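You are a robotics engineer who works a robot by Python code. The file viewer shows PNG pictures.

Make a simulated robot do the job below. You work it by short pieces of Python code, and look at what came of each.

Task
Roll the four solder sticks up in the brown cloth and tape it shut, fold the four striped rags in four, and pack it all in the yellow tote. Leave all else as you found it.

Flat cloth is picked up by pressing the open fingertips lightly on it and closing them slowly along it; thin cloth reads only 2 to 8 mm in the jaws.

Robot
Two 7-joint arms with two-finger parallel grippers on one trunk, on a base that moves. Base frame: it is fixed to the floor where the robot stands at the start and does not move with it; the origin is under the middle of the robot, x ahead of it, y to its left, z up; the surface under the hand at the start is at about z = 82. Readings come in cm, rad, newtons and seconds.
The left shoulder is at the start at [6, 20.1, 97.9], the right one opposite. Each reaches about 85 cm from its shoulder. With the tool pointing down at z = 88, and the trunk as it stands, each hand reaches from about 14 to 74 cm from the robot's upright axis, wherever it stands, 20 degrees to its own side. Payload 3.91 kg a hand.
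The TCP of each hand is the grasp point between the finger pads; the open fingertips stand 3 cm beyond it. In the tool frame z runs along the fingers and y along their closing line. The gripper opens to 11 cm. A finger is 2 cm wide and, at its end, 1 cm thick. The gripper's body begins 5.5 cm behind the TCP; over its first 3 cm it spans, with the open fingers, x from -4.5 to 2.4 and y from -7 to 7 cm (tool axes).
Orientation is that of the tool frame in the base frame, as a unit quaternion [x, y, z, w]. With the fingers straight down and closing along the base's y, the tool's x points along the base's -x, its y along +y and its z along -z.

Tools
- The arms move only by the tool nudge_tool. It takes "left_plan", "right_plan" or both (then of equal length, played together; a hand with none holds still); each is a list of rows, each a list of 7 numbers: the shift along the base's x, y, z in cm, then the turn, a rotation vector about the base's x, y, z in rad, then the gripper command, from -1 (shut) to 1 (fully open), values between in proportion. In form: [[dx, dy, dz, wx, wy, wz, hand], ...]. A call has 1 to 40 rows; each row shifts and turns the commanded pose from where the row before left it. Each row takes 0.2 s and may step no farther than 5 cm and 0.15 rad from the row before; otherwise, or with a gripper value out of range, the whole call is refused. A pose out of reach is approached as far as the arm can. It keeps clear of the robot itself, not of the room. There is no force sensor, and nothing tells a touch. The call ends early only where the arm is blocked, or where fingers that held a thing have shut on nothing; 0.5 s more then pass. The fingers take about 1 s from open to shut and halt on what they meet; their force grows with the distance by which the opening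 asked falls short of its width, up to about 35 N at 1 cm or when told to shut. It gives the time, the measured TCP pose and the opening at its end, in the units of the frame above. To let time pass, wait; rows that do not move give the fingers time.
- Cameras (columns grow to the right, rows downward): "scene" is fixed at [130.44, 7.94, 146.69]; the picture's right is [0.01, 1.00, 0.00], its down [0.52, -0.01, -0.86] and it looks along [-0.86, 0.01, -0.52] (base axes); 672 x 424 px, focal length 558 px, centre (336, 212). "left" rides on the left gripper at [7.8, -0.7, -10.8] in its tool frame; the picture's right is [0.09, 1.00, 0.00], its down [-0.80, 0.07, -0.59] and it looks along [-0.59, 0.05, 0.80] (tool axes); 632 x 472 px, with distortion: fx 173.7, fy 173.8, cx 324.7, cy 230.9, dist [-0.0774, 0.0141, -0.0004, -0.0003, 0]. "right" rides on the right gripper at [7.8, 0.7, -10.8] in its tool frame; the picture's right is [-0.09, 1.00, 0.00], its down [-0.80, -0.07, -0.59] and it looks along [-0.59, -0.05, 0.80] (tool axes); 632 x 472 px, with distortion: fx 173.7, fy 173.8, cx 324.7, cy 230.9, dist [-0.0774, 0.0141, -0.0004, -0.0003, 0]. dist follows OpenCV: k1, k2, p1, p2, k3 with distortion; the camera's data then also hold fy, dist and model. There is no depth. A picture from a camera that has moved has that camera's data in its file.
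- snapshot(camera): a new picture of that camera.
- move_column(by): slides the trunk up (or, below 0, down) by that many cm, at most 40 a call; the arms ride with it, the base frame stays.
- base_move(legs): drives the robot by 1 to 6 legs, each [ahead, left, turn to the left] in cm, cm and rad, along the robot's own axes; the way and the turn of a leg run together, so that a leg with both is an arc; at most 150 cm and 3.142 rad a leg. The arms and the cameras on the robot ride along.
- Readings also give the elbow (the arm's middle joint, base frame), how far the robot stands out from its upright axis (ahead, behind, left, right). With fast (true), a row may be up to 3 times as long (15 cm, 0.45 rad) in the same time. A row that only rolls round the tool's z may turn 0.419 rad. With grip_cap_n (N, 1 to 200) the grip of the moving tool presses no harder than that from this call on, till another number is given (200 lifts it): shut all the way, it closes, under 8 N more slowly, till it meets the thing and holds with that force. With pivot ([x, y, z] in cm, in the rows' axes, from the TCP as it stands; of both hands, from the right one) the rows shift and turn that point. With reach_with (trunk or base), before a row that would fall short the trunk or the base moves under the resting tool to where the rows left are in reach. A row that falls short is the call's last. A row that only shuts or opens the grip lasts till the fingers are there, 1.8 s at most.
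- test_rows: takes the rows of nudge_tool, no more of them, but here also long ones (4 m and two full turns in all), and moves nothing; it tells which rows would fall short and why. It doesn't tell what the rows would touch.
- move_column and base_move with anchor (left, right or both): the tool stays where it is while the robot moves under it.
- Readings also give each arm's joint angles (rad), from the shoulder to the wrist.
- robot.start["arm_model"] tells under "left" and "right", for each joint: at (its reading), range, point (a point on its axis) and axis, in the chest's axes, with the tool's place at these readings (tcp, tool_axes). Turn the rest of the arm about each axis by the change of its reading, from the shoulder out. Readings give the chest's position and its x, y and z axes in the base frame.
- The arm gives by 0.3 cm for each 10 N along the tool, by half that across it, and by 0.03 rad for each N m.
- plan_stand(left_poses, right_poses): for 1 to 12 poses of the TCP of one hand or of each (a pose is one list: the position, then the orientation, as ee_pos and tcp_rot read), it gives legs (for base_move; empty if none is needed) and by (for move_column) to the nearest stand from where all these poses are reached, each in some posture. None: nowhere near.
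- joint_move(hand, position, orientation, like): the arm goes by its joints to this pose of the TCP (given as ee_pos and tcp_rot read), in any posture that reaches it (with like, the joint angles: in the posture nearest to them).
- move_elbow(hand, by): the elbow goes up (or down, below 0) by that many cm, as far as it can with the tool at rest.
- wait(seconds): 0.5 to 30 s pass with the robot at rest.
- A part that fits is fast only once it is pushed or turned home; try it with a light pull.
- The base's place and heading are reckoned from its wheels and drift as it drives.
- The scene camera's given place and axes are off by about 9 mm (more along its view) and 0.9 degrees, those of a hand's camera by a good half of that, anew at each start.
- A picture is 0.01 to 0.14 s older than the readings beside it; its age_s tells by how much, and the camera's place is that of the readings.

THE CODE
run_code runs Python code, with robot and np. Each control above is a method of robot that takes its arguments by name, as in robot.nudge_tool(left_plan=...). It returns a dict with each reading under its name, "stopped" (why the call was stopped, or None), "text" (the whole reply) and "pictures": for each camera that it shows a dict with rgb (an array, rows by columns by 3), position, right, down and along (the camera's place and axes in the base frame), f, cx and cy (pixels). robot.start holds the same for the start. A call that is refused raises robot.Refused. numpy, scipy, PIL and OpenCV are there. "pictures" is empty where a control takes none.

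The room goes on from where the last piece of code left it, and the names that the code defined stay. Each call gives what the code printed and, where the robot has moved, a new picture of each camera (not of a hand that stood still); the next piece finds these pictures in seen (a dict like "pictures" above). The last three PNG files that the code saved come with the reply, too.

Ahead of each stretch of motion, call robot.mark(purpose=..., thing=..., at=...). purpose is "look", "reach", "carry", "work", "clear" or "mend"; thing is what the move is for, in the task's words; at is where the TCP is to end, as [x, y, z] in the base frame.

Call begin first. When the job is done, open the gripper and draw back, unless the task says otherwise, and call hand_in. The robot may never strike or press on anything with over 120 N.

Request:
begin()

```text
The code runs in /workdir/runs/start0.
t: 0.0
left_ee_pos: [36.84, 25.14, 113.54]
left_tcp_rot: [0.001, 1.0, 0.001, 0.0]
left_gripper_width: 11.0
left_joint angles: [-0.183, 0.014, 0.068, 1.496, -0.346, 1.712, 0.213]
left_elbow: [6.5, 31.6, 129.7]
right_ee_pos: [37.74, -0.81, 114.23]
right_tcp_rot: [0.001, 1.0, 0.0, -0.001]
right_gripper_width: 11.0
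right_joint angles: [-0.815, 0.396, -0.065, 1.276, -0.23, 1.71, 0.75]
right_elbow: [15.0, -21.9, 130.5]
trunk travel left (down, up): [-42.3, 16.7]
robot x, y, heading: [0.17, 0.01, -0.004]
stands out: [43.0, 29.0, 39.0, 30.0]
chest position: [0.12, 0.06, 97.9]
chest axes: [[1.0, 0.0, -0.0013], [0.0, 1.0, -0.0006], [0.0013, 0.0006, 1.0]]
at 0 s; pictures: scene, right, left
```

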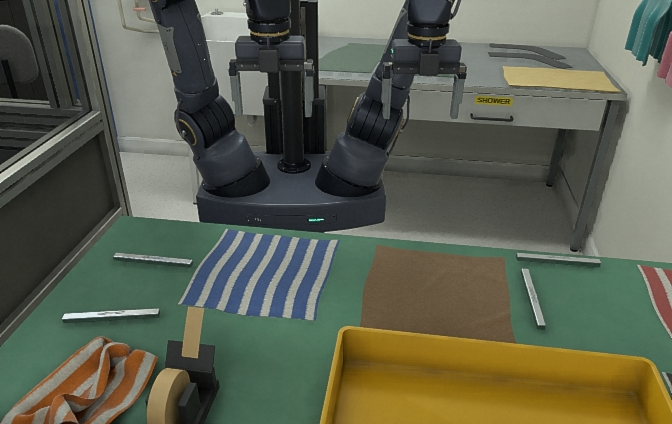

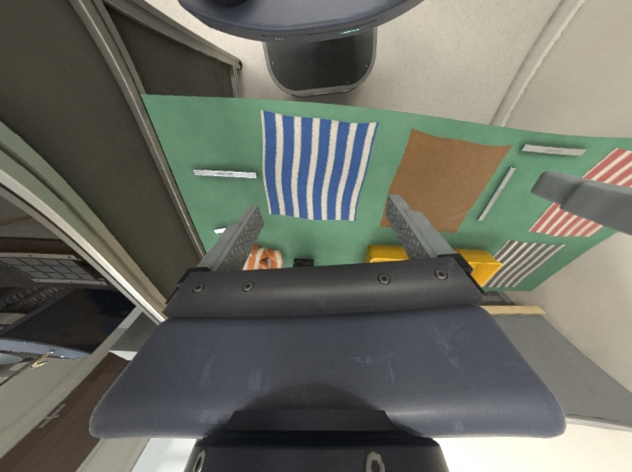

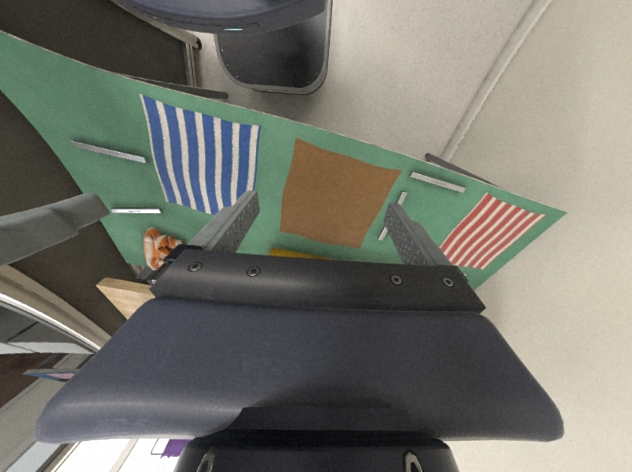

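```python
import cv2, json, os
from PIL import Image
print(os.getcwd())
print({k:(v if k not in('pictures','text') else None) for k,v in robot.start.items()})
P0=robot.start['pictures']
for k,p in P0.items():
    print(k,{a:(b if a!='rgb' else b.shape) for a,b in p.items()})
```

```text
/workdir/runs/start0
{'stopped': None, 'text': None, 't': 0.0, 'left_ee_pos': [36.84, 25.14, 113.54], 'left_tcp_rot': [0.001, 1.0, 0.001, 0.0], 'left_gripper_width': 11.0, 'left_joint angles': [-0.183, 0.014, 0.068, 1.496, -0.346, 1.712, 0.213], 'left_elbow': [6.5, 31.6, 129.7], 'right_ee_pos': [37.74, -0.81, 114.23], 'right_tcp_rot': [0.001, 1.0, 0.0, -0.001], 'right_gripper_width': 11.0, 'right_joint angles': [-0.815, 0.396, -0.065, 1.276, -0.23, 1.71, 0.75], 'right_elbow': [15.0, -21.9, 130.5], 'trunk travel left (down, up)': [-42.3, 16.7], 'robot x, y, heading': [0.17, 0.01, -0.004], 'stands out': [43.0, 29.0, 39.0, 30.0], 'chest position': [0.12, 0.06, 97.9], 'chest axes': [[1.0, 0.0, -0.0013], [0.0, 1.0, -0.0006], [0.0013, 0.0006, 1.0]], 'pictures': None, 'arm_model': {'left': {'at': [-0.18256, 0.01484, 0.06789, 1.4954, -0.34558, 1.71182, 0.21345], 'range': [[-2.25147, 2.25147], [-1.46608, 2.05949], [-2.56563, 2.56563], [0.03491, 2.6529], [-2.86234, 2.86234], [-2.00713, 2.00713], [-3.00197, 3.00197]], 'point': [[5.89, 14.57, -15.08], [5.88, 20.08, 0.04], [6.01, 23.53, 9.58], [6.33, 31.57, 31.83], [15.98, 29.45, 33.25], [36.49, 24.96, 36.28], [36.51, 24.98, 29.28]], 'axis': [[-0.0012, 0.3424, 0.9396], [0.182, 0.9239, -0.3364], [-0.0134, -0.3398, -0.9404], [0.2484, 0.9099, -0.3323], [-0.9669, 0.2118, -0.1428], [0.2135, 0.9769, 0.0031], [-0.0029, -0.0025, 1.0]], 'slides': [False, False, False, False, False, False, False], 'tcp': [36.55, 25.01, 15.78], 'tool_axes': [[-1.0, 0.0018, -0.0029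], [0.0018, 1.0, 0.0025], [0.0029, 0.0025, -1.0]]}, 'right': {'at': [-0.81507, 0.39689, -0.06423, 1.27566, -0.23021, 1.71042, 0.75102], 'range': [[-2.25147, 2.25147], [-1.46608, 2.05949], [-2.56563, 2.56563], [0.03491, 2.6529], [-2.86234, 2.86234], [-2.00713, 2.00713], [-3.00197, 3.00197]], 'point': [[5.9, -14.67, -15.1], [5.88, -20.2, 0.02], [8.55, -20.73, 9.78], [14.79, -21.97, 32.57], [22.04, -15.25, 33.97], [37.43, -0.95, 36.94], [37.43, -0.95, 29.94]], 'axis': [[0.0012, 0.3434, -0.9392], [-0.7281, 0.6441, 0.2346], [0.2638, -0.0526, 0.9632], [-0.6861, 0.6917, 0.2257], [0.7255, 0.6738, 0.1401], [-0.6805, 0.7327, -0.0003], [0.001, 0.0005, -1.0]], 'slides': [False, False, False, False, False, False, False], 'tcp': [37.45, -0.94, 16.44], 'tool_axes': [[-1.0, 0.0026, -0.001], [0.0026, 1.0, 0.0005], [0.001, 0.0005, -1.0]]}}}
scene {'position': array([130.44,   7.94, 146.69]), 'right': array([0.0144, 0.9999, 0.    ]), 'down': array([ 0.5177, -0.0075, -0.8555]), 'along': array([-0.8554,  0.0123, -0.5177]), 'f': 558.2, 'cx': 336.0, 'cy': 212.0, 'age_s': 0.039, 'rgb': (424, 672, 3)}
right {'position': array([ 30.01,  -0.14, 125.13]), 'right': array([ 0.0902,  0.9959, -0.001 ]), 'down': array([ 0.8027, -0.0721,  0.5921]), 'along': array([ 0.5896, -0.0542, -0.8059]), 'f': 173.7, 'cx': 324.7, 'cy': 230.9, 'fy': 173.8, 'dist': array([-0.0774,  0.0141, -0.0004, -0.0003,  0.    ]), 'model': 'radial', 'age_s': 0.043, 'rgb': (472, 632, 3)}
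left {'position': array([ 29.1 ,  24.4 , 124.34]), 'right': array([-0.0864,  0.9963,  0.0014]), 'down': array([0.8018, 0.0687, 0.5937]), 'along': array([ 0.5914,  0.0524, -0.8047]), 'f': 173.7, 'cx': 324.7, 'cy': 230.9, 'fy': 173.8, 'dist': array([-0.0774,  0.0141, -0.0004, -0.0003,  0.    ]), 'model': 'radial', 'age_s': 0.037, 'rgb': (472, 632, 3)}
at 0 s; pictures: none, as the robot has not moved
```

```python
def proj(p,P):
    P=np.asarray(P,float); sh=P.shape[:-1]; d=P.reshape(-1,3)-p['position']
    z=d@p['along']; x=d@p['right']/z; y=d@p['down']/z
    if 'dist' in p:
        k1,k2,p1,p2,k3=p['dist']; r2=x*x+y*y; rad=1+k1*r2+k2*r2*r2+k3*r2**3
        xd=x*rad+2*p1*x*y+p2*(r2+2*x*x); yd=y*rad+p1*(r2+2*y*y)+2*p2*x*y
        x,y=xd,yd
    u=p['f']*x+p['cx']; v=p.get('fy',p['f'])*y+p['cy']
    u[z<=0]=-1e4; v[z<=0]=-1e4
    return np.stack([u,v],-1).reshape(*sh,2)
def ray(p,uv):
    uv=np.asarray(uv,float).reshape(-1,2)
    x=(uv[:,0]-p['cx'])/p['f']; y=(uv[:,1]-p['cy'])/p.get('fy',p['f'])
    if 'dist' in p:
        k1,k2,p1,p2,k3=p['dist']; x0,y0=x.copy(),y.copy()
        for _ in range(60):
            r2=x*x+y*y; rad=1+k1*r2+k2*r2*r2+k3*r2**3
            x=(x0-2*p1*x*y-p2*(r2+2*x*x))/rad; y=(y0-p1*(r2+2*y*y)-2*p2*x*y)/rad
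    d=x[:,None]*p['right']+y[:,None]*p['down']+p['along']
    return d/np.linalg.norm(d,axis=1,keepdims=True)
def bp(p,uv,z=82.):
    d=ray(p,uv); t=(z-p['position'][2])/d[:,2]
    r=p['position']+d*t[:,None]
    return r[0] if np.ndim(uv)==1 else r
def tri(obs):
    A=np.zeros((3,3));b=np.zeros(3)
    for p,uv in obs:
        d=ray(p,uv)[0]; M=np.eye(3)-np.outer(d,d); A+=M; b+=M@p['position']
    X=np.linalg.solve(A,b)
    return X,[np.round(proj(p,X[None])[0]-uv,1) for p,uv in obs]
def ortho(p,xr=(20,110),yr=(-50,100),z=82.,s=7,grid=10,name=None):
    # picture up = +x (ahead), picture left = +y
    xs=np.arange(xr[1],xr[0],-1/s); ys=np.arange(yr[1],yr[0],-1/s)
    Y,X=np.meshgrid(ys,xs); uv=proj(p,np.stack([X,Y,np.full_like(X,z)],-1)).astype(np.float32)
    im=cv2.remap(np.ascontiguousarray(p['rgb']),uv[...,0],uv[...,1],cv2.INTER_CUBIC)
    if grid:
        ov=im.copy()
        for x in np.arange(np.ceil(xr[0]/grid)*grid,xr[1]+.01,grid):
            r=int(round((xr[1]-x)*s)); cv2.line(ov,(0,r),(im.shape[1],r),(255,255,255),1)
        for y in np.arange(np.ceil(yr[0]/grid)*grid,yr[1]+.01,grid):
            c=int(round((yr[1]-y)*s)); cv2.line(ov,(c,0),(c,im.shape[0]),(255,255,255),1)
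        im=cv2.addWeighted(ov,.3,im,.7,0)
        for x in np.arange(np.ceil(xr[0]/grid)*grid,xr[1]+.01,grid):
            r=int(round((xr[1]-x)*s)); cv2.putText(im,'%g'%x,(2,r-2),0,.4,(255,255,0),1)
        for y in np.arange(np.ceil(yr[0]/grid)*grid,yr[1]+.01,grid):
            c=int(round((yr[1]-y)*s)); cv2.putText(im,'%g'%y,(c+2,12),0,.4,(255,255,0),1)
    if name: Image.fromarray(im).save(name)
    return im
def crop(p,box=None,s=2,name='c.png',ticks=20):
    im=p['rgb'] if isinstance(p,dict) else p
    if box is None: box=(0,0,im.shape[1],im.shape[0])
    u0,v0,u1,v1=box
    c=cv2.resize(np.ascontiguousarray(im[v0:v1,u0:u1]),None,fx=s,fy=s,interpolation=cv2.INTER_CUBIC)
    if ticks:
        for u in range(-(-u0//ticks)*ticks,u1,ticks):
            x=int((u-u0+.5)*s); cv2.line(c,(x,0),(x,6),(255,255,0),1); cv2.putText(c,str(u),(x+1,16),0,.35,(255,255,0),1)
        for v in range(-(-v0//ticks)*ticks,v1,ticks):
            y=int((v-v0+.5)*s); cv2.line(c,(0,y),(6,y),(255,255,0),1); cv2.putText(c,str(v),(8,y+4),0,.35,(255,255,0),1)
    if name: Image.fromarray(c).save(name)
    return c
ortho(P0['scene'],name='a.png');ortho(P0['right'],name='b.png');ortho(P0['left'],name='c.png')
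```

```text
at 0 s; pictures: a.png, b.png, c.png
```

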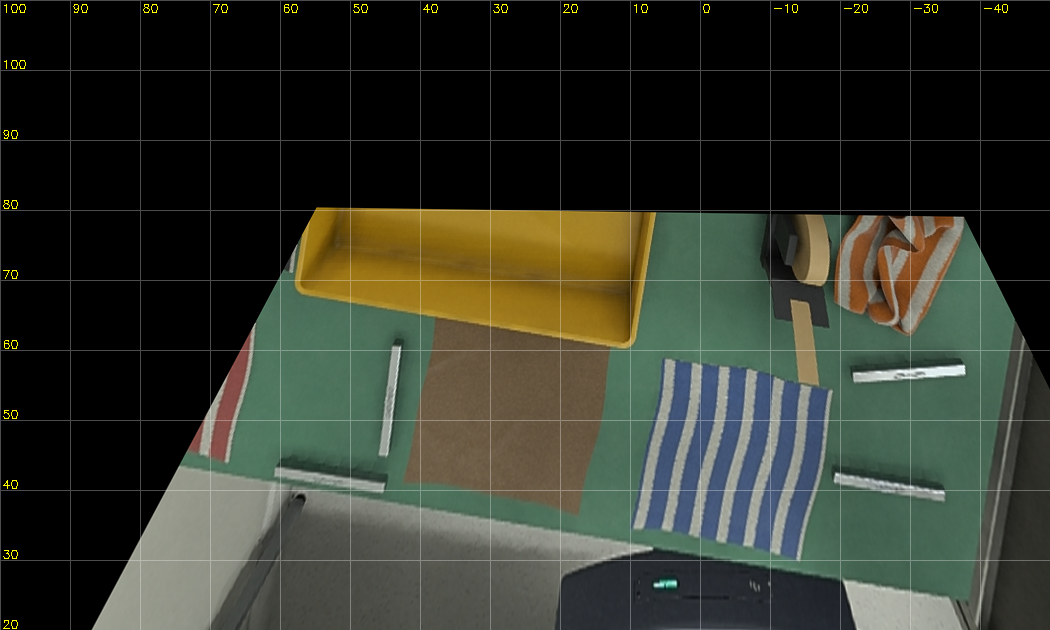

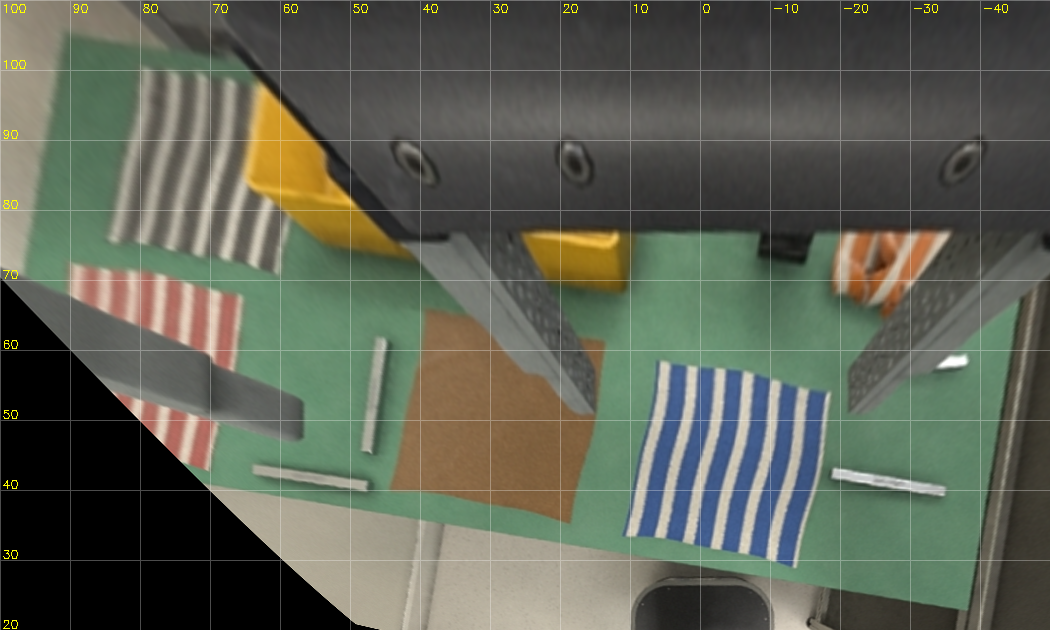

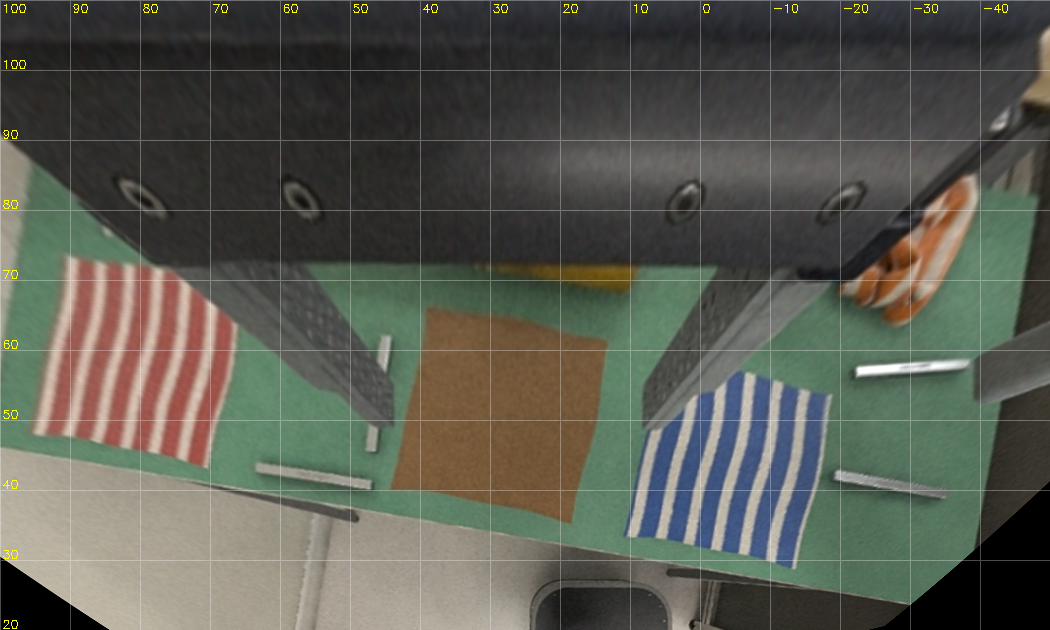

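```python
crop(P0['scene'],(0,280,260,424),4,'a.png');crop(P0['scene'],(300,220,672,424),3,'b.png');crop(P0['right'],(130,80,632,320),2.4,'c.png')
```

```text
at 0 s; pictures: a.png, b.png, c.png
```

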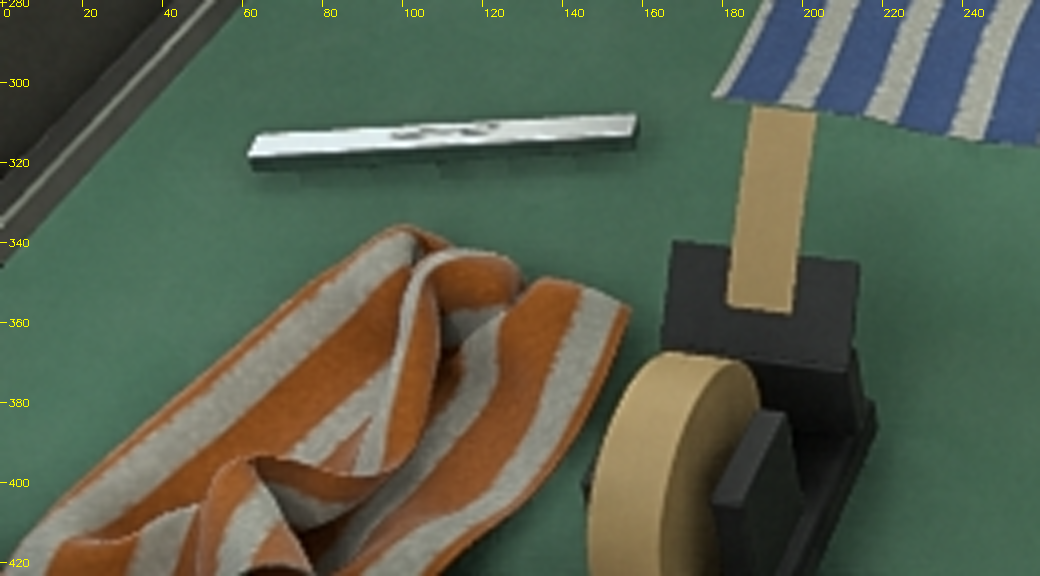

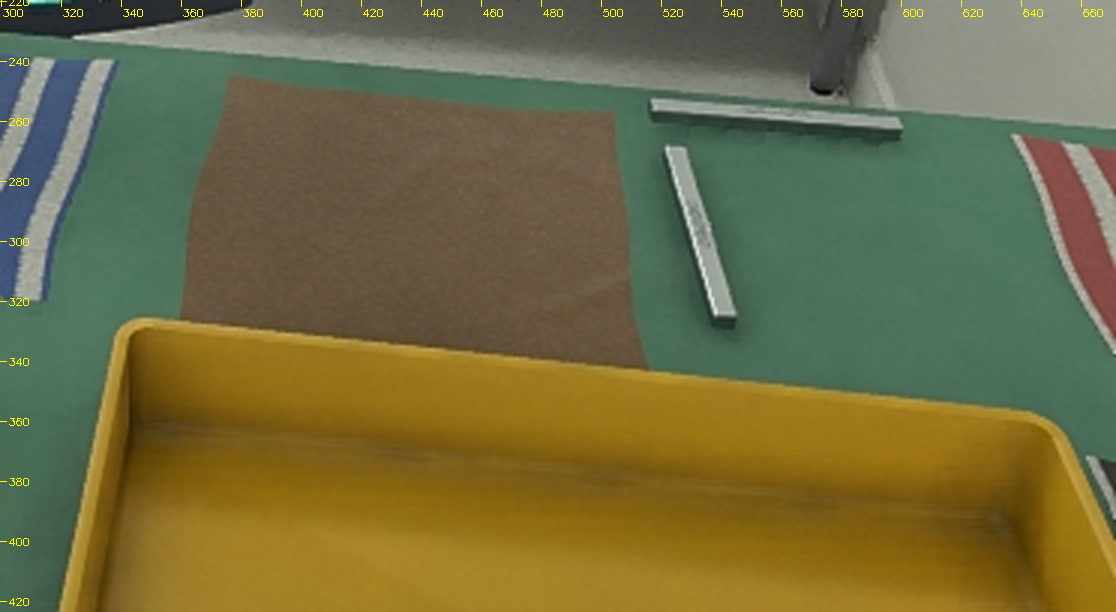

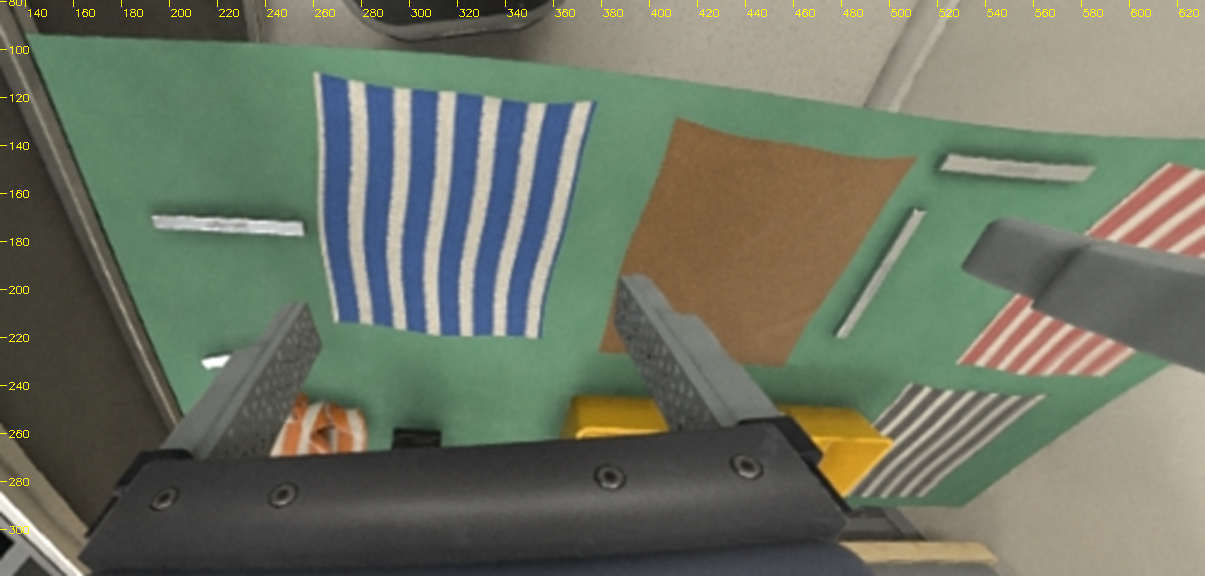

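```python
crop(P0['left'],(60,80,320,280),4,'a.png');crop(P0['left'],(260,120,580,290),3.5,'b.png');crop(P0['scene'],(100,210,360,340),4,'c.png')
```

```text
at 0 s; pictures: a.png, b.png, c.png
```

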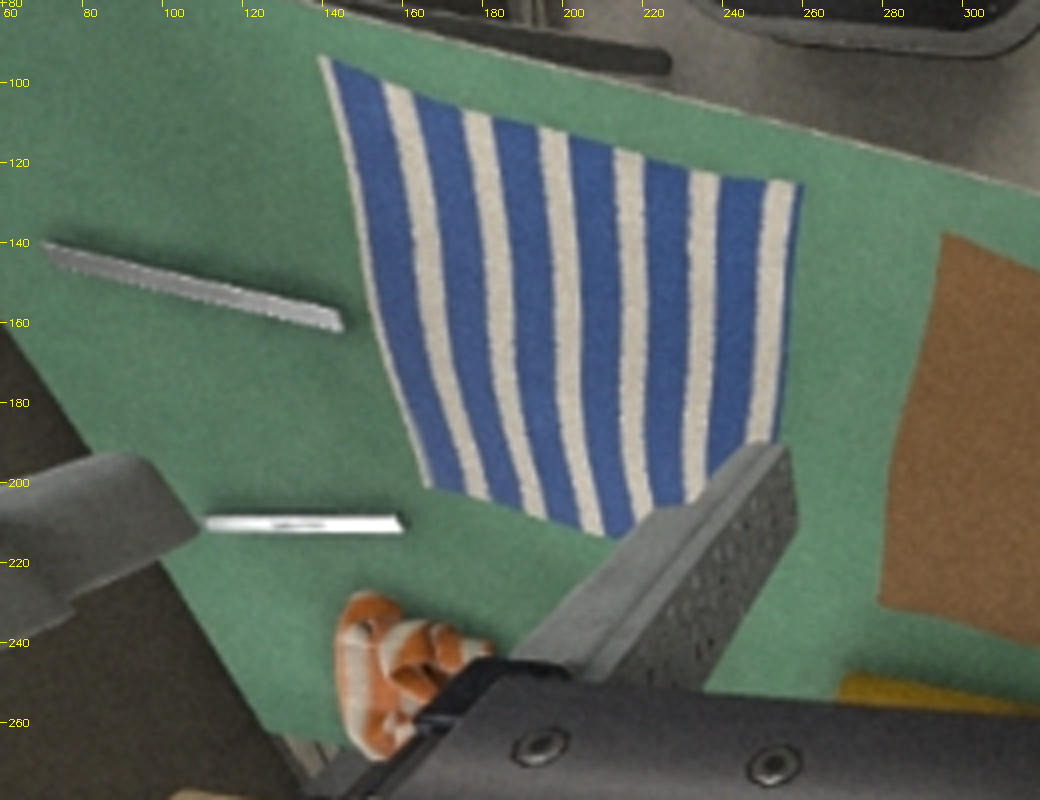

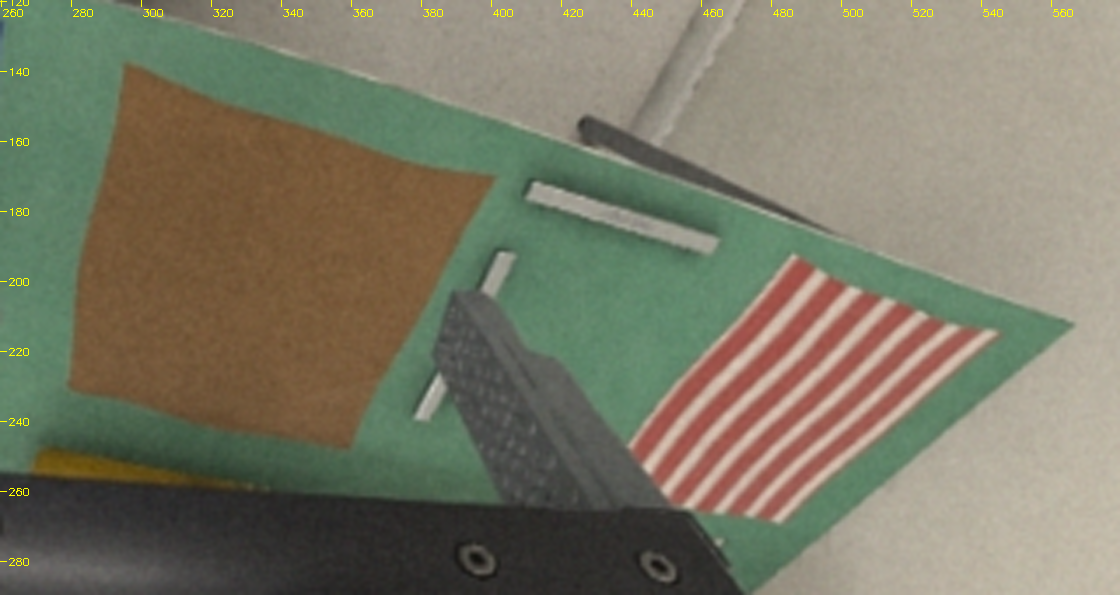

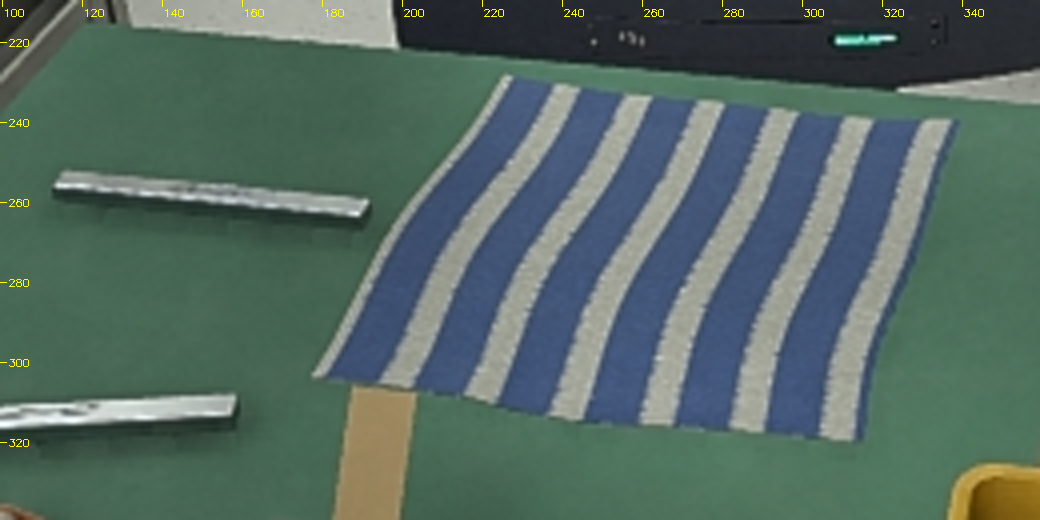

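```python
from scipy.spatial.transform import Rotation as Rot
def toolpts(pos,q,pts):
    return np.array(pos)+Rot.from_quat(q).apply(pts)
im=crop(P0['scene'],(200,0,500,140),4,None)
for h in('left','right'):
    pts=toolpts(robot.start[h+'_ee_pos'],robot.start[h+'_tcp_rot'],[[x,y,3] for x in(-1,1) for y in(-6.5,-5.5,5.5,6.5)]+[[0,0,0]])
    uv=proj(P0['scene'],pts)
    print(np.round(uv,1).tolist())
    for u,v in uv: cv2.circle(im,(int((u-200+.5)*4),int((v+.5)*4)),2,(255,0,0),-1)
Image.fromarray(im).save('a.png')
for h,n in(('left','b.png'),('right','c.png')):
    im=crop(P0[h],(180,160,480,310),4,None)
    pts=toolpts(robot.start[h+'_ee_pos'],robot.start[h+'_tcp_rot'],[[x,y,3] for x in(-1,1) for y in(-6.5,-5.5,5.5,6.5)]+[[0,0,0]])
    uv=proj(P0[h],pts); print(np.round(uv,1).tolist())
    for u,v in uv: cv2.circle(im,(int((u-180+.5)*4),int((v-160+.5)*4)),2,(255,0,0),-1)
    Image.fromarray(im).save(n)
```

```text
[[389.3, 114.7], [395.0, 114.7], [457.5, 114.3], [463.2, 114.3], [388.3, 110.6], [393.9, 110.6], [455.3, 110.2], [460.8, 110.1], [426.8, 96.1]]
[[240.3, 113.6], [246.1, 113.6], [309.6, 113.3], [315.4, 113.3], [241.8, 109.4], [247.5, 109.4], [309.9, 109.1], [315.6, 109.1], [277.4, 94.8]]
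[[254.8, 213.7], [265.5, 214.5], [381.2, 223.2], [391.1, 224.0], [251.6, 193.9], [263.1, 194.7], [387.3, 204.8], [397.9, 205.7], [325.4, 228.9]]
[[259.5, 223.5], [269.4, 222.7], [384.6, 214.1], [395.3, 213.4], [252.9, 205.3], [263.4, 204.3], [387.1, 194.4], [398.5, 193.6], [325.2, 228.3]]
at 0 s; pictures: a.png, b.png, c.png
```

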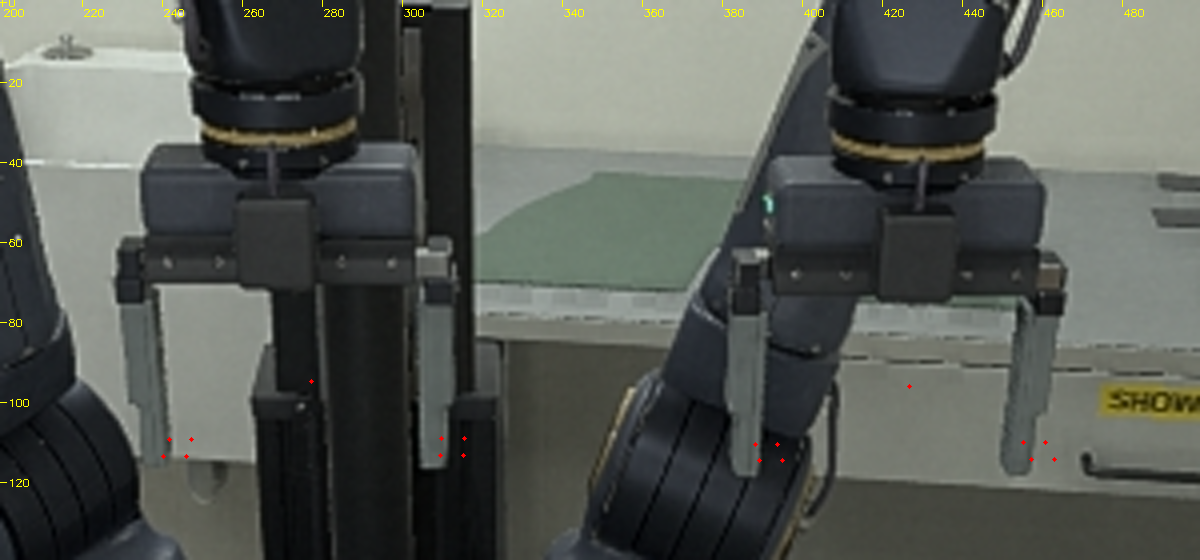

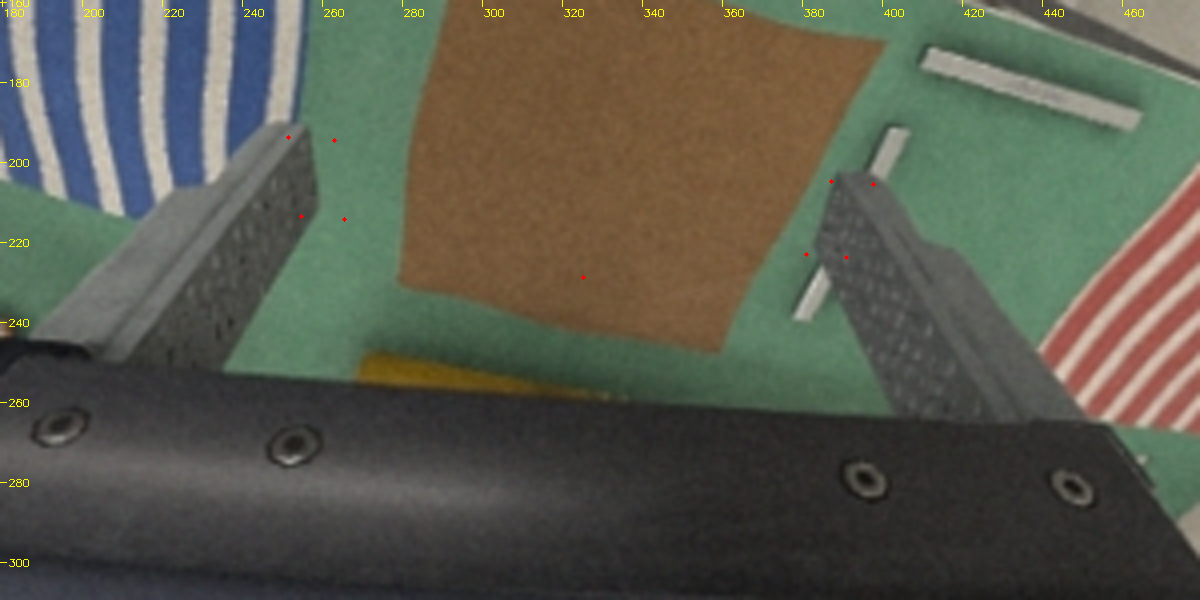

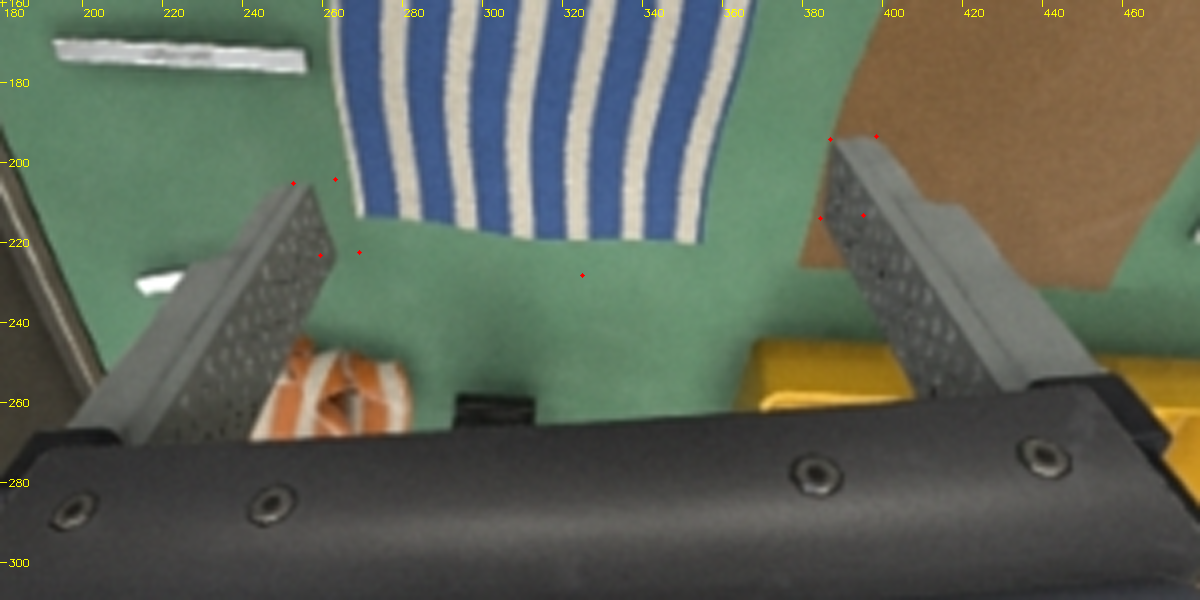

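```python
from scipy.optimize import least_squares
CAL={k:np.zeros(6) for k in('scene','left','right')}
def corr(p,c):
    # c: shift (cam axes, cm) and turn (cam axes, rad)
    B=np.stack([p['right'],p['down'],p['along']],1)
    U,_,Vt=np.linalg.svd(B);B=U@Vt
    q=dict(p); q['position']=p['position']+B@c[:3]
    B2=B@Rot.from_rotvec(c[3:]).as_matrix()
    q['right'],q['down'],q['along']=B2.T
    return q
OBS=[] # (cam name, picture, point name or fixed xyz, uv, sigma)
L={'bNR':(139,93.3),'bNL':(260.5,125.5),'bFR':(165.5,201),'wNR':(295.5,137.5),'wFR':(279,230.5),'wNL':(401.5,170.1),'wFL':(359.5,247.8),'rNR':(486.4,192.1),'rNL':(544.9,214.4),'rFL':(482.4,268.9)}
R={'bNR':(260.3,109.1),'bNL':(378.3,121.6),'bFR':(269,213.5),'bFL':(355.3,220.3),'wNR':(411.2,128.3),'wNL':(511.6,144.9),'wFR':(379.5,226),'wFL':(456.5,232.3),'rNR':(617,147.4),'rFR':(528.3,230.3),'rFL':(589,236.2)}
S={'bNR':(225.5,228.3),'bNL':(339.5,239.5),'bFR':(177.5,303.8),'bFL':(315,319.8),'wNR':(376.2,244.2),'wNL':(504.2,257.2),'rNR':(636.8,264.2)}
for c,D in(('left',L),('right',R),('scene',S)):
    for n,uv in D.items(): OBS.append((c,P0[c],n,uv,.6))
def tp(h,pt,r=robot.start): return toolpts(r[h+'_ee_pos'],r[h+'_tcp_rot'],[pt])[0]
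for h,y,uv in(('right',-6,(238.3,116)),('right',6,(307.8,116.3)),('left',-6,(386,118.5)),('left',6,(453.5,118))):
    OBS.append(('scene',P0['scene'],tp(h,[-1,y,3]),uv,1.))
for h,pt,uv in(('left',[1,-6,3],(252.4,190.5)),('left',[1,6,3],(394,203)),('right',[1,-6,3],(253.3,206)),('right',[1,6,3],(393,194.2))):
    OBS.append((h,P0[h],tp(h,pt),uv,2.))
def BA(OBS,verbose=True,zprior=(82.2,1.)):
    names=sorted({o[2] for o in OBS if isinstance(o[2],str)}); cams=['scene','left','right']
    x0=[np.zeros(18),[82.]]
    for n in names:
        o=[o for o in OBS if isinstance(o[2],str) and o[2]==n][0]; x0.append(bp(o[1],o[3])[:2])
    x0=np.concatenate(x0)
    def f(x):
        r=[]
        for c,p,n,uv,s in OBS:
            q=corr(p,x[cams.index(c)*6:][:6])
            X=np.r_[x[19+2*names.index(n):][:2],x[18]] if isinstance(n,str) else n
            r+=list((proj(q,X[None])[0]-uv)/s)
        r+=list(x[:3]/np.array([.5,.5,.9]))+list(x[3:6]/.011)
        for i in(6,12): r+=list(x[i:i+3]/.35)+list(x[i+3:i+6]/.006)
        r.append((x[18]-zprior[0])/zprior[1])
        return np.array(r)
    s=least_squares(f,x0,loss='soft_l1',f_scale=2); x=s.x
    for i,c in enumerate(cams): CAL[c]=x[i*6:i*6+6]
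    cov=np.linalg.inv(s.jac.T@s.jac)
    pts={n:np.r_[x[19+2*i:][:2],x[18]] for i,n in enumerate(names)}
    if verbose:
        print('z',x[18],'+-',cov[18,18]**.5,'rms',np.sqrt(np.mean(f(x)**2)))
        for c in cams: print(c,np.round(CAL[c],4))
        print({n:np.round(v[:2],1).tolist() for n,v in pts.items()})
    return pts,f(x)
pts,res=BA(OBS);print(np.round(res,1))
def C(cam,pics=None): return corr((pics or seen)[cam],CAL[cam])
```

```text
z 81.97974844829311 +- 0.19103010146570668 rms 0.4269220087143634
scene [-0.0268 -0.0423 -0.828   0.0041  0.0102 -0.0029]
left [ 1.756e-01  1.379e-01  6.349e-01  4.600e-03 -3.000e-04 -4.200e-03]
right [ 2.189e-01 -1.279e-01  5.329e-01 -9.000e-04 -5.000e-04  2.300e-03]
{'bFL': [58.4, 6.4], 'bFR': [53.8, -18.1], 'bNL': [33.7, 11.2], 'bNR': [29.1, -13.2], 'rFL': [72.5, 89.3], 'rFR': [67.6, 65.0], 'rNL': [47.8, 94.2], 'rNR': [43.1, 69.9], 'wFL': [65.9, 39.2], 'wFR': [61.2, 13.7], 'wNL': [40.3, 44.2], 'wNR': [35.5, 18.7]}
[-0.2 -0.5  0.1  0.   0.7  0.3  0.2 -0.2  0.3 -0.  -0.4  0.2  0.1  0.3
 -0.5 -0.3 -0.  -0.   0.1 -0.4  0.2  0.6 -0.1 -0.  -0.  -0.2 -0.2 -0.3
  0.6  0.3  0.4  0.3 -0.3 -0.1 -0.2 -0.3 -0.2 -0.5  0.  -0.  -0.1  0.3
  0.2  0.1 -0.   0.  -0.4 -0.4  0.1  0.2 -0.7 -0.  -0.  -0.7  0.5  0.1
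  0.3  0.6 -0.3  0.3  0.4 -0.1  0.2  0.3  0.1  0.5 -0.2  0.3  0.1 -0.3
 -0.1 -0.2 -0.1 -0.1 -0.9  0.4  0.9 -0.3  0.5  0.4  1.8  0.8 -0.1 -0.7
  0.6 -0.4  1.5 -0.2 -0.1  0.4 -0.2]
at 0 s; pictures: none, as the robot has not moved
```

```python
sc,lc,rc=C('scene',P0),C('left',P0),C('right',P0)
np.set_printoptions(precision=2,suppress=True,linewidth=160)
print('table corners',bp(rc,(141,94)),bp(lc,(566,212)),bp(sc,(121,215.5)),bp(rc,(531,290)))
# tote rim near corners
print('tote NR rim',tri([(sc,(341,327)),(rc,(369.5,259))]))
print('tote NL rim',tri([(sc,(650,358)),(rc,(500,262))]))
print('tote bottom', bp(rc,(369,245)),bp(lc,(270.5,247.5)))
print('disp base', bp(rc,(293,258)),bp(rc,(312.5,258.5)), bp(sc,(218,386)))
for z in(82,88,89,90,91,92): print(z,bp(sc,[(187,306),(203,307),(181,355.5),(197,357.5),(167,339.5),(214,345),(164,366),(211.5,372)],z)[:,:2].round(1).tolist())
ortho(sc,(20,80),(-45,15),82.8,15,5,'a.png');ortho(sc,(25,75),(10,80),82.8,15,5,'b.png');ortho(lc,(25,75),(10,80),82.8,15,5,'c.png')
```

```text
table corners [ 23.19 -37.26  82.  ] [ 46.31 100.33  82.  ] [ 23.59 -37.31  82.  ] [104.55  89.94  82.  ]
tote NR rim (array([67.84, 10.11, 88.87]), [array([-2.4,  0.5]), array([ 1.3, -0. ])])
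tote NL rim (array([74.78, 53.96, 88.54]), [array([-2.3,  2.1]), array([1.7, 0.4])])
tote bottom [68.5  11.01 82.  ] [68.31 10.4  82.  ]
disp base [ 72.06 -14.84  82.  ] [72.89 -8.14 82.  ] [72.75 -7.92 82.  ]
82 [[54.5, -16.3], [54.9, -13.4], [66.5, -14.8], [66.9, -12.1], [62.9, -17.8], [64.2, -9.9], [68.7, -16.9], [70.0, -9.4]]
88 [[61.6, -14.0], [61.9, -11.4], [72.4, -12.7], [72.8, -10.3], [69.1, -15.4], [70.4, -8.3], [74.4, -14.6], [75.6, -7.8]]
89 [[62.8, -13.7], [63.0, -11.1], [73.4, -12.3], [73.8, -10.0], [70.2, -15.1], [71.4, -8.0], [75.4, -14.2], [76.6, -7.5]]
90 [[63.9, -13.3], [64.2, -10.8], [74.4, -12.0], [74.8, -9.7], [71.2, -14.7], [72.4, -7.7], [76.3, -13.9], [77.5, -7.2]]
91 [[65.1, -12.9], [65.4, -10.5], [75.4, -11.6], [75.8, -9.4], [72.3, -14.3], [73.5, -7.5], [77.3, -13.5], [78.4, -7.0]]
92 [[66.3, -12.6], [66.6, -10.1], [76.4, -11.3], [76.8, -9.1], [73.3, -13.9], [74.5, -7.2], [78.2, -13.1], [79.4, -6.7]]
at 0 s; pictures: a.png, b.png, c.png
```

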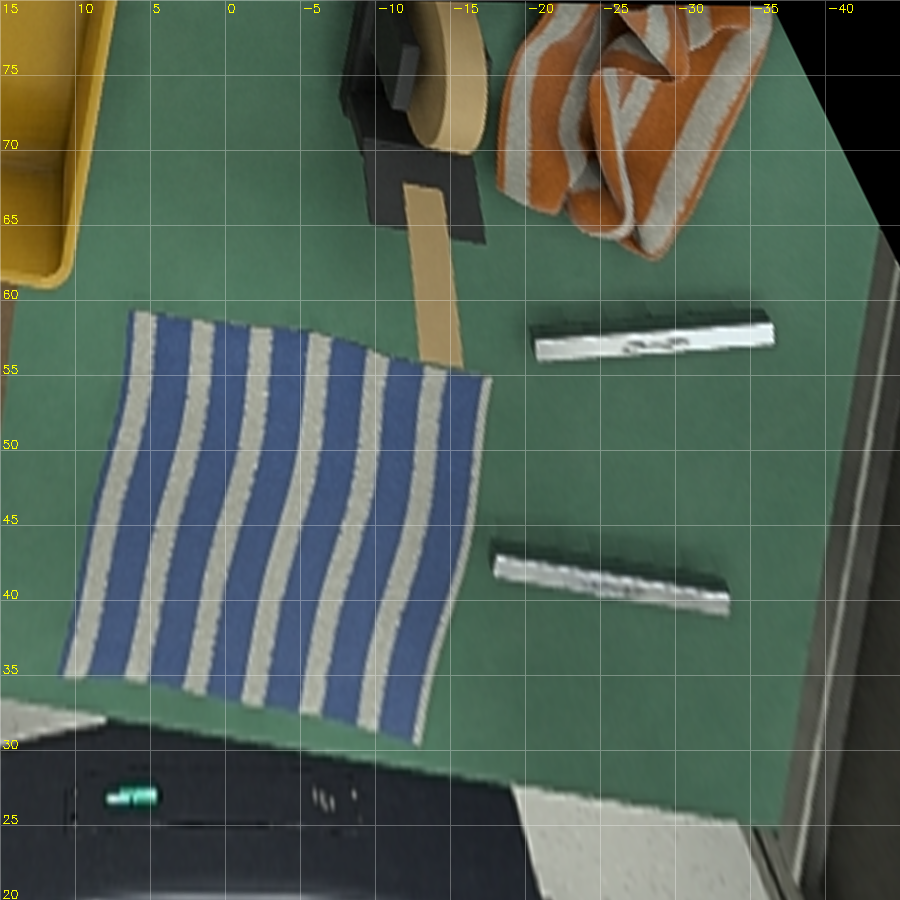

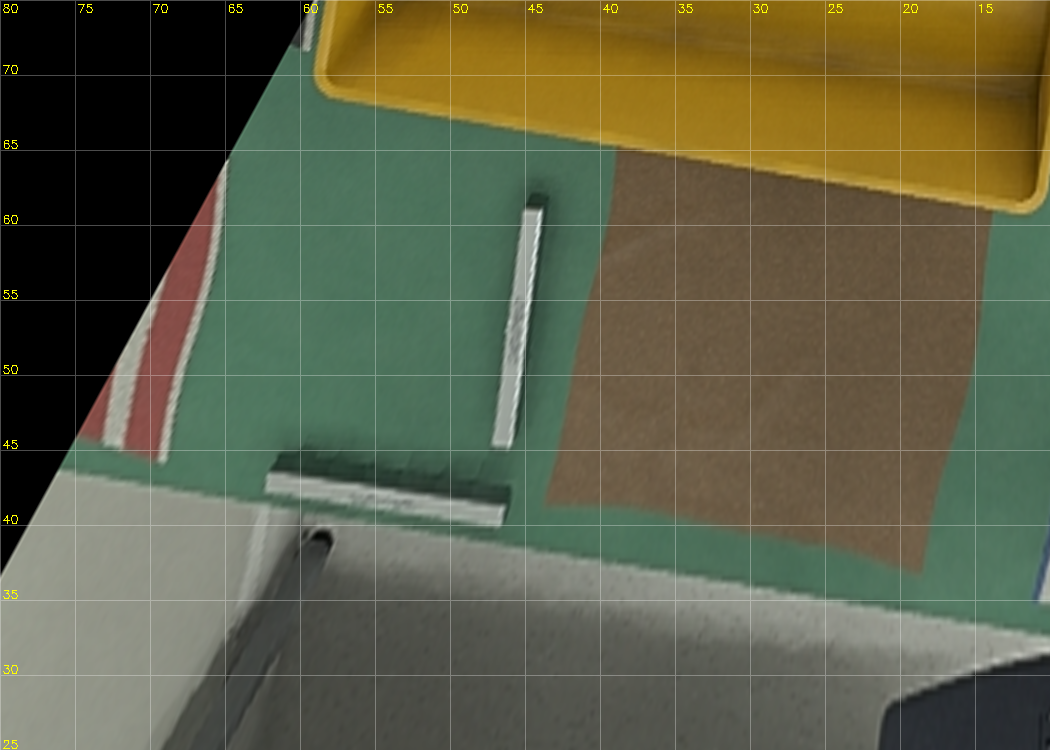

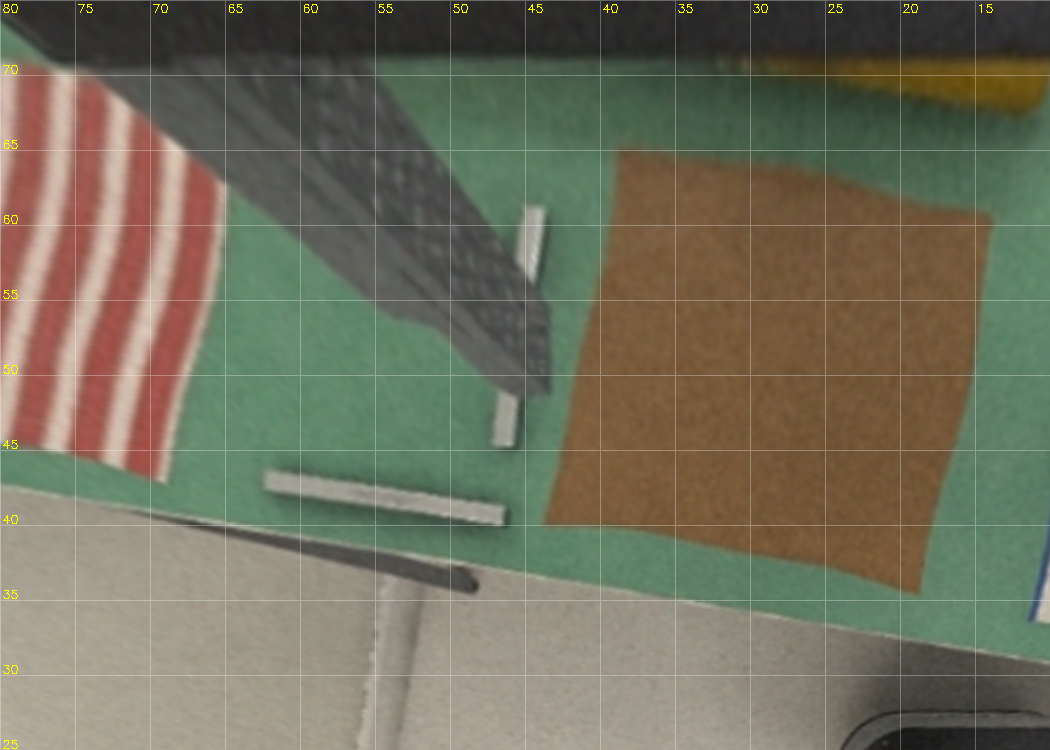

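```python
print('LED',tri([(sc,(316,219.5)),(rc,(349,32)),(lc,(233,30))]))
TH=np.radians(-9.54); U=np.array([np.cos(TH),np.sin(TH),0]); V=np.array([-np.sin(TH),np.cos(TH),0]); O=np.array([23.25,-37.26,0])
def T2B(u,v,z=82.): return O+u*U+v*V+np.array([0,0,z])
def B2T(P): P=np.asarray(P,float); d=P-O; return np.stack([d@U,d@V,P[...,2]],-1)
for n,p in pts.items(): print(n,B2T(p))
print('robot',B2T([0,0,0]))
crop(P0['right'],(0,0,400,330),2.6,'a.png');crop(P0['scene'],(0,0,420,300),2.5,'b.png');crop(P0['left'],(300,0,632,330),2.6,'c.png')
```

```text
LED (array([17.98,  6.01, 77.23]), [array([-0.5,  0. ]), array([ 0.5, -0.2]), array([0.1, 0.1])])
bFL [27.46 48.87 81.98]
bFR [26.99 23.92 81.98]
bNL [ 2.26 49.56 81.98]
bNR [ 1.81 24.67 81.98]
rFL [ 27.62 132.96  81.98]
rFR [ 26.78 108.19  81.98]
rNL [  2.37 133.75  81.98]
rNR [  1.79 108.94  81.98]
wFL [29.39 82.42 81.98]
wFR [28.96 56.53 81.98]
wNL [ 3.27 83.15 81.98]
wNR [ 2.8  57.24 81.98]
robot [-29.1   32.89   0.  ]
at 0 s; pictures: a.png, b.png, c.png
```

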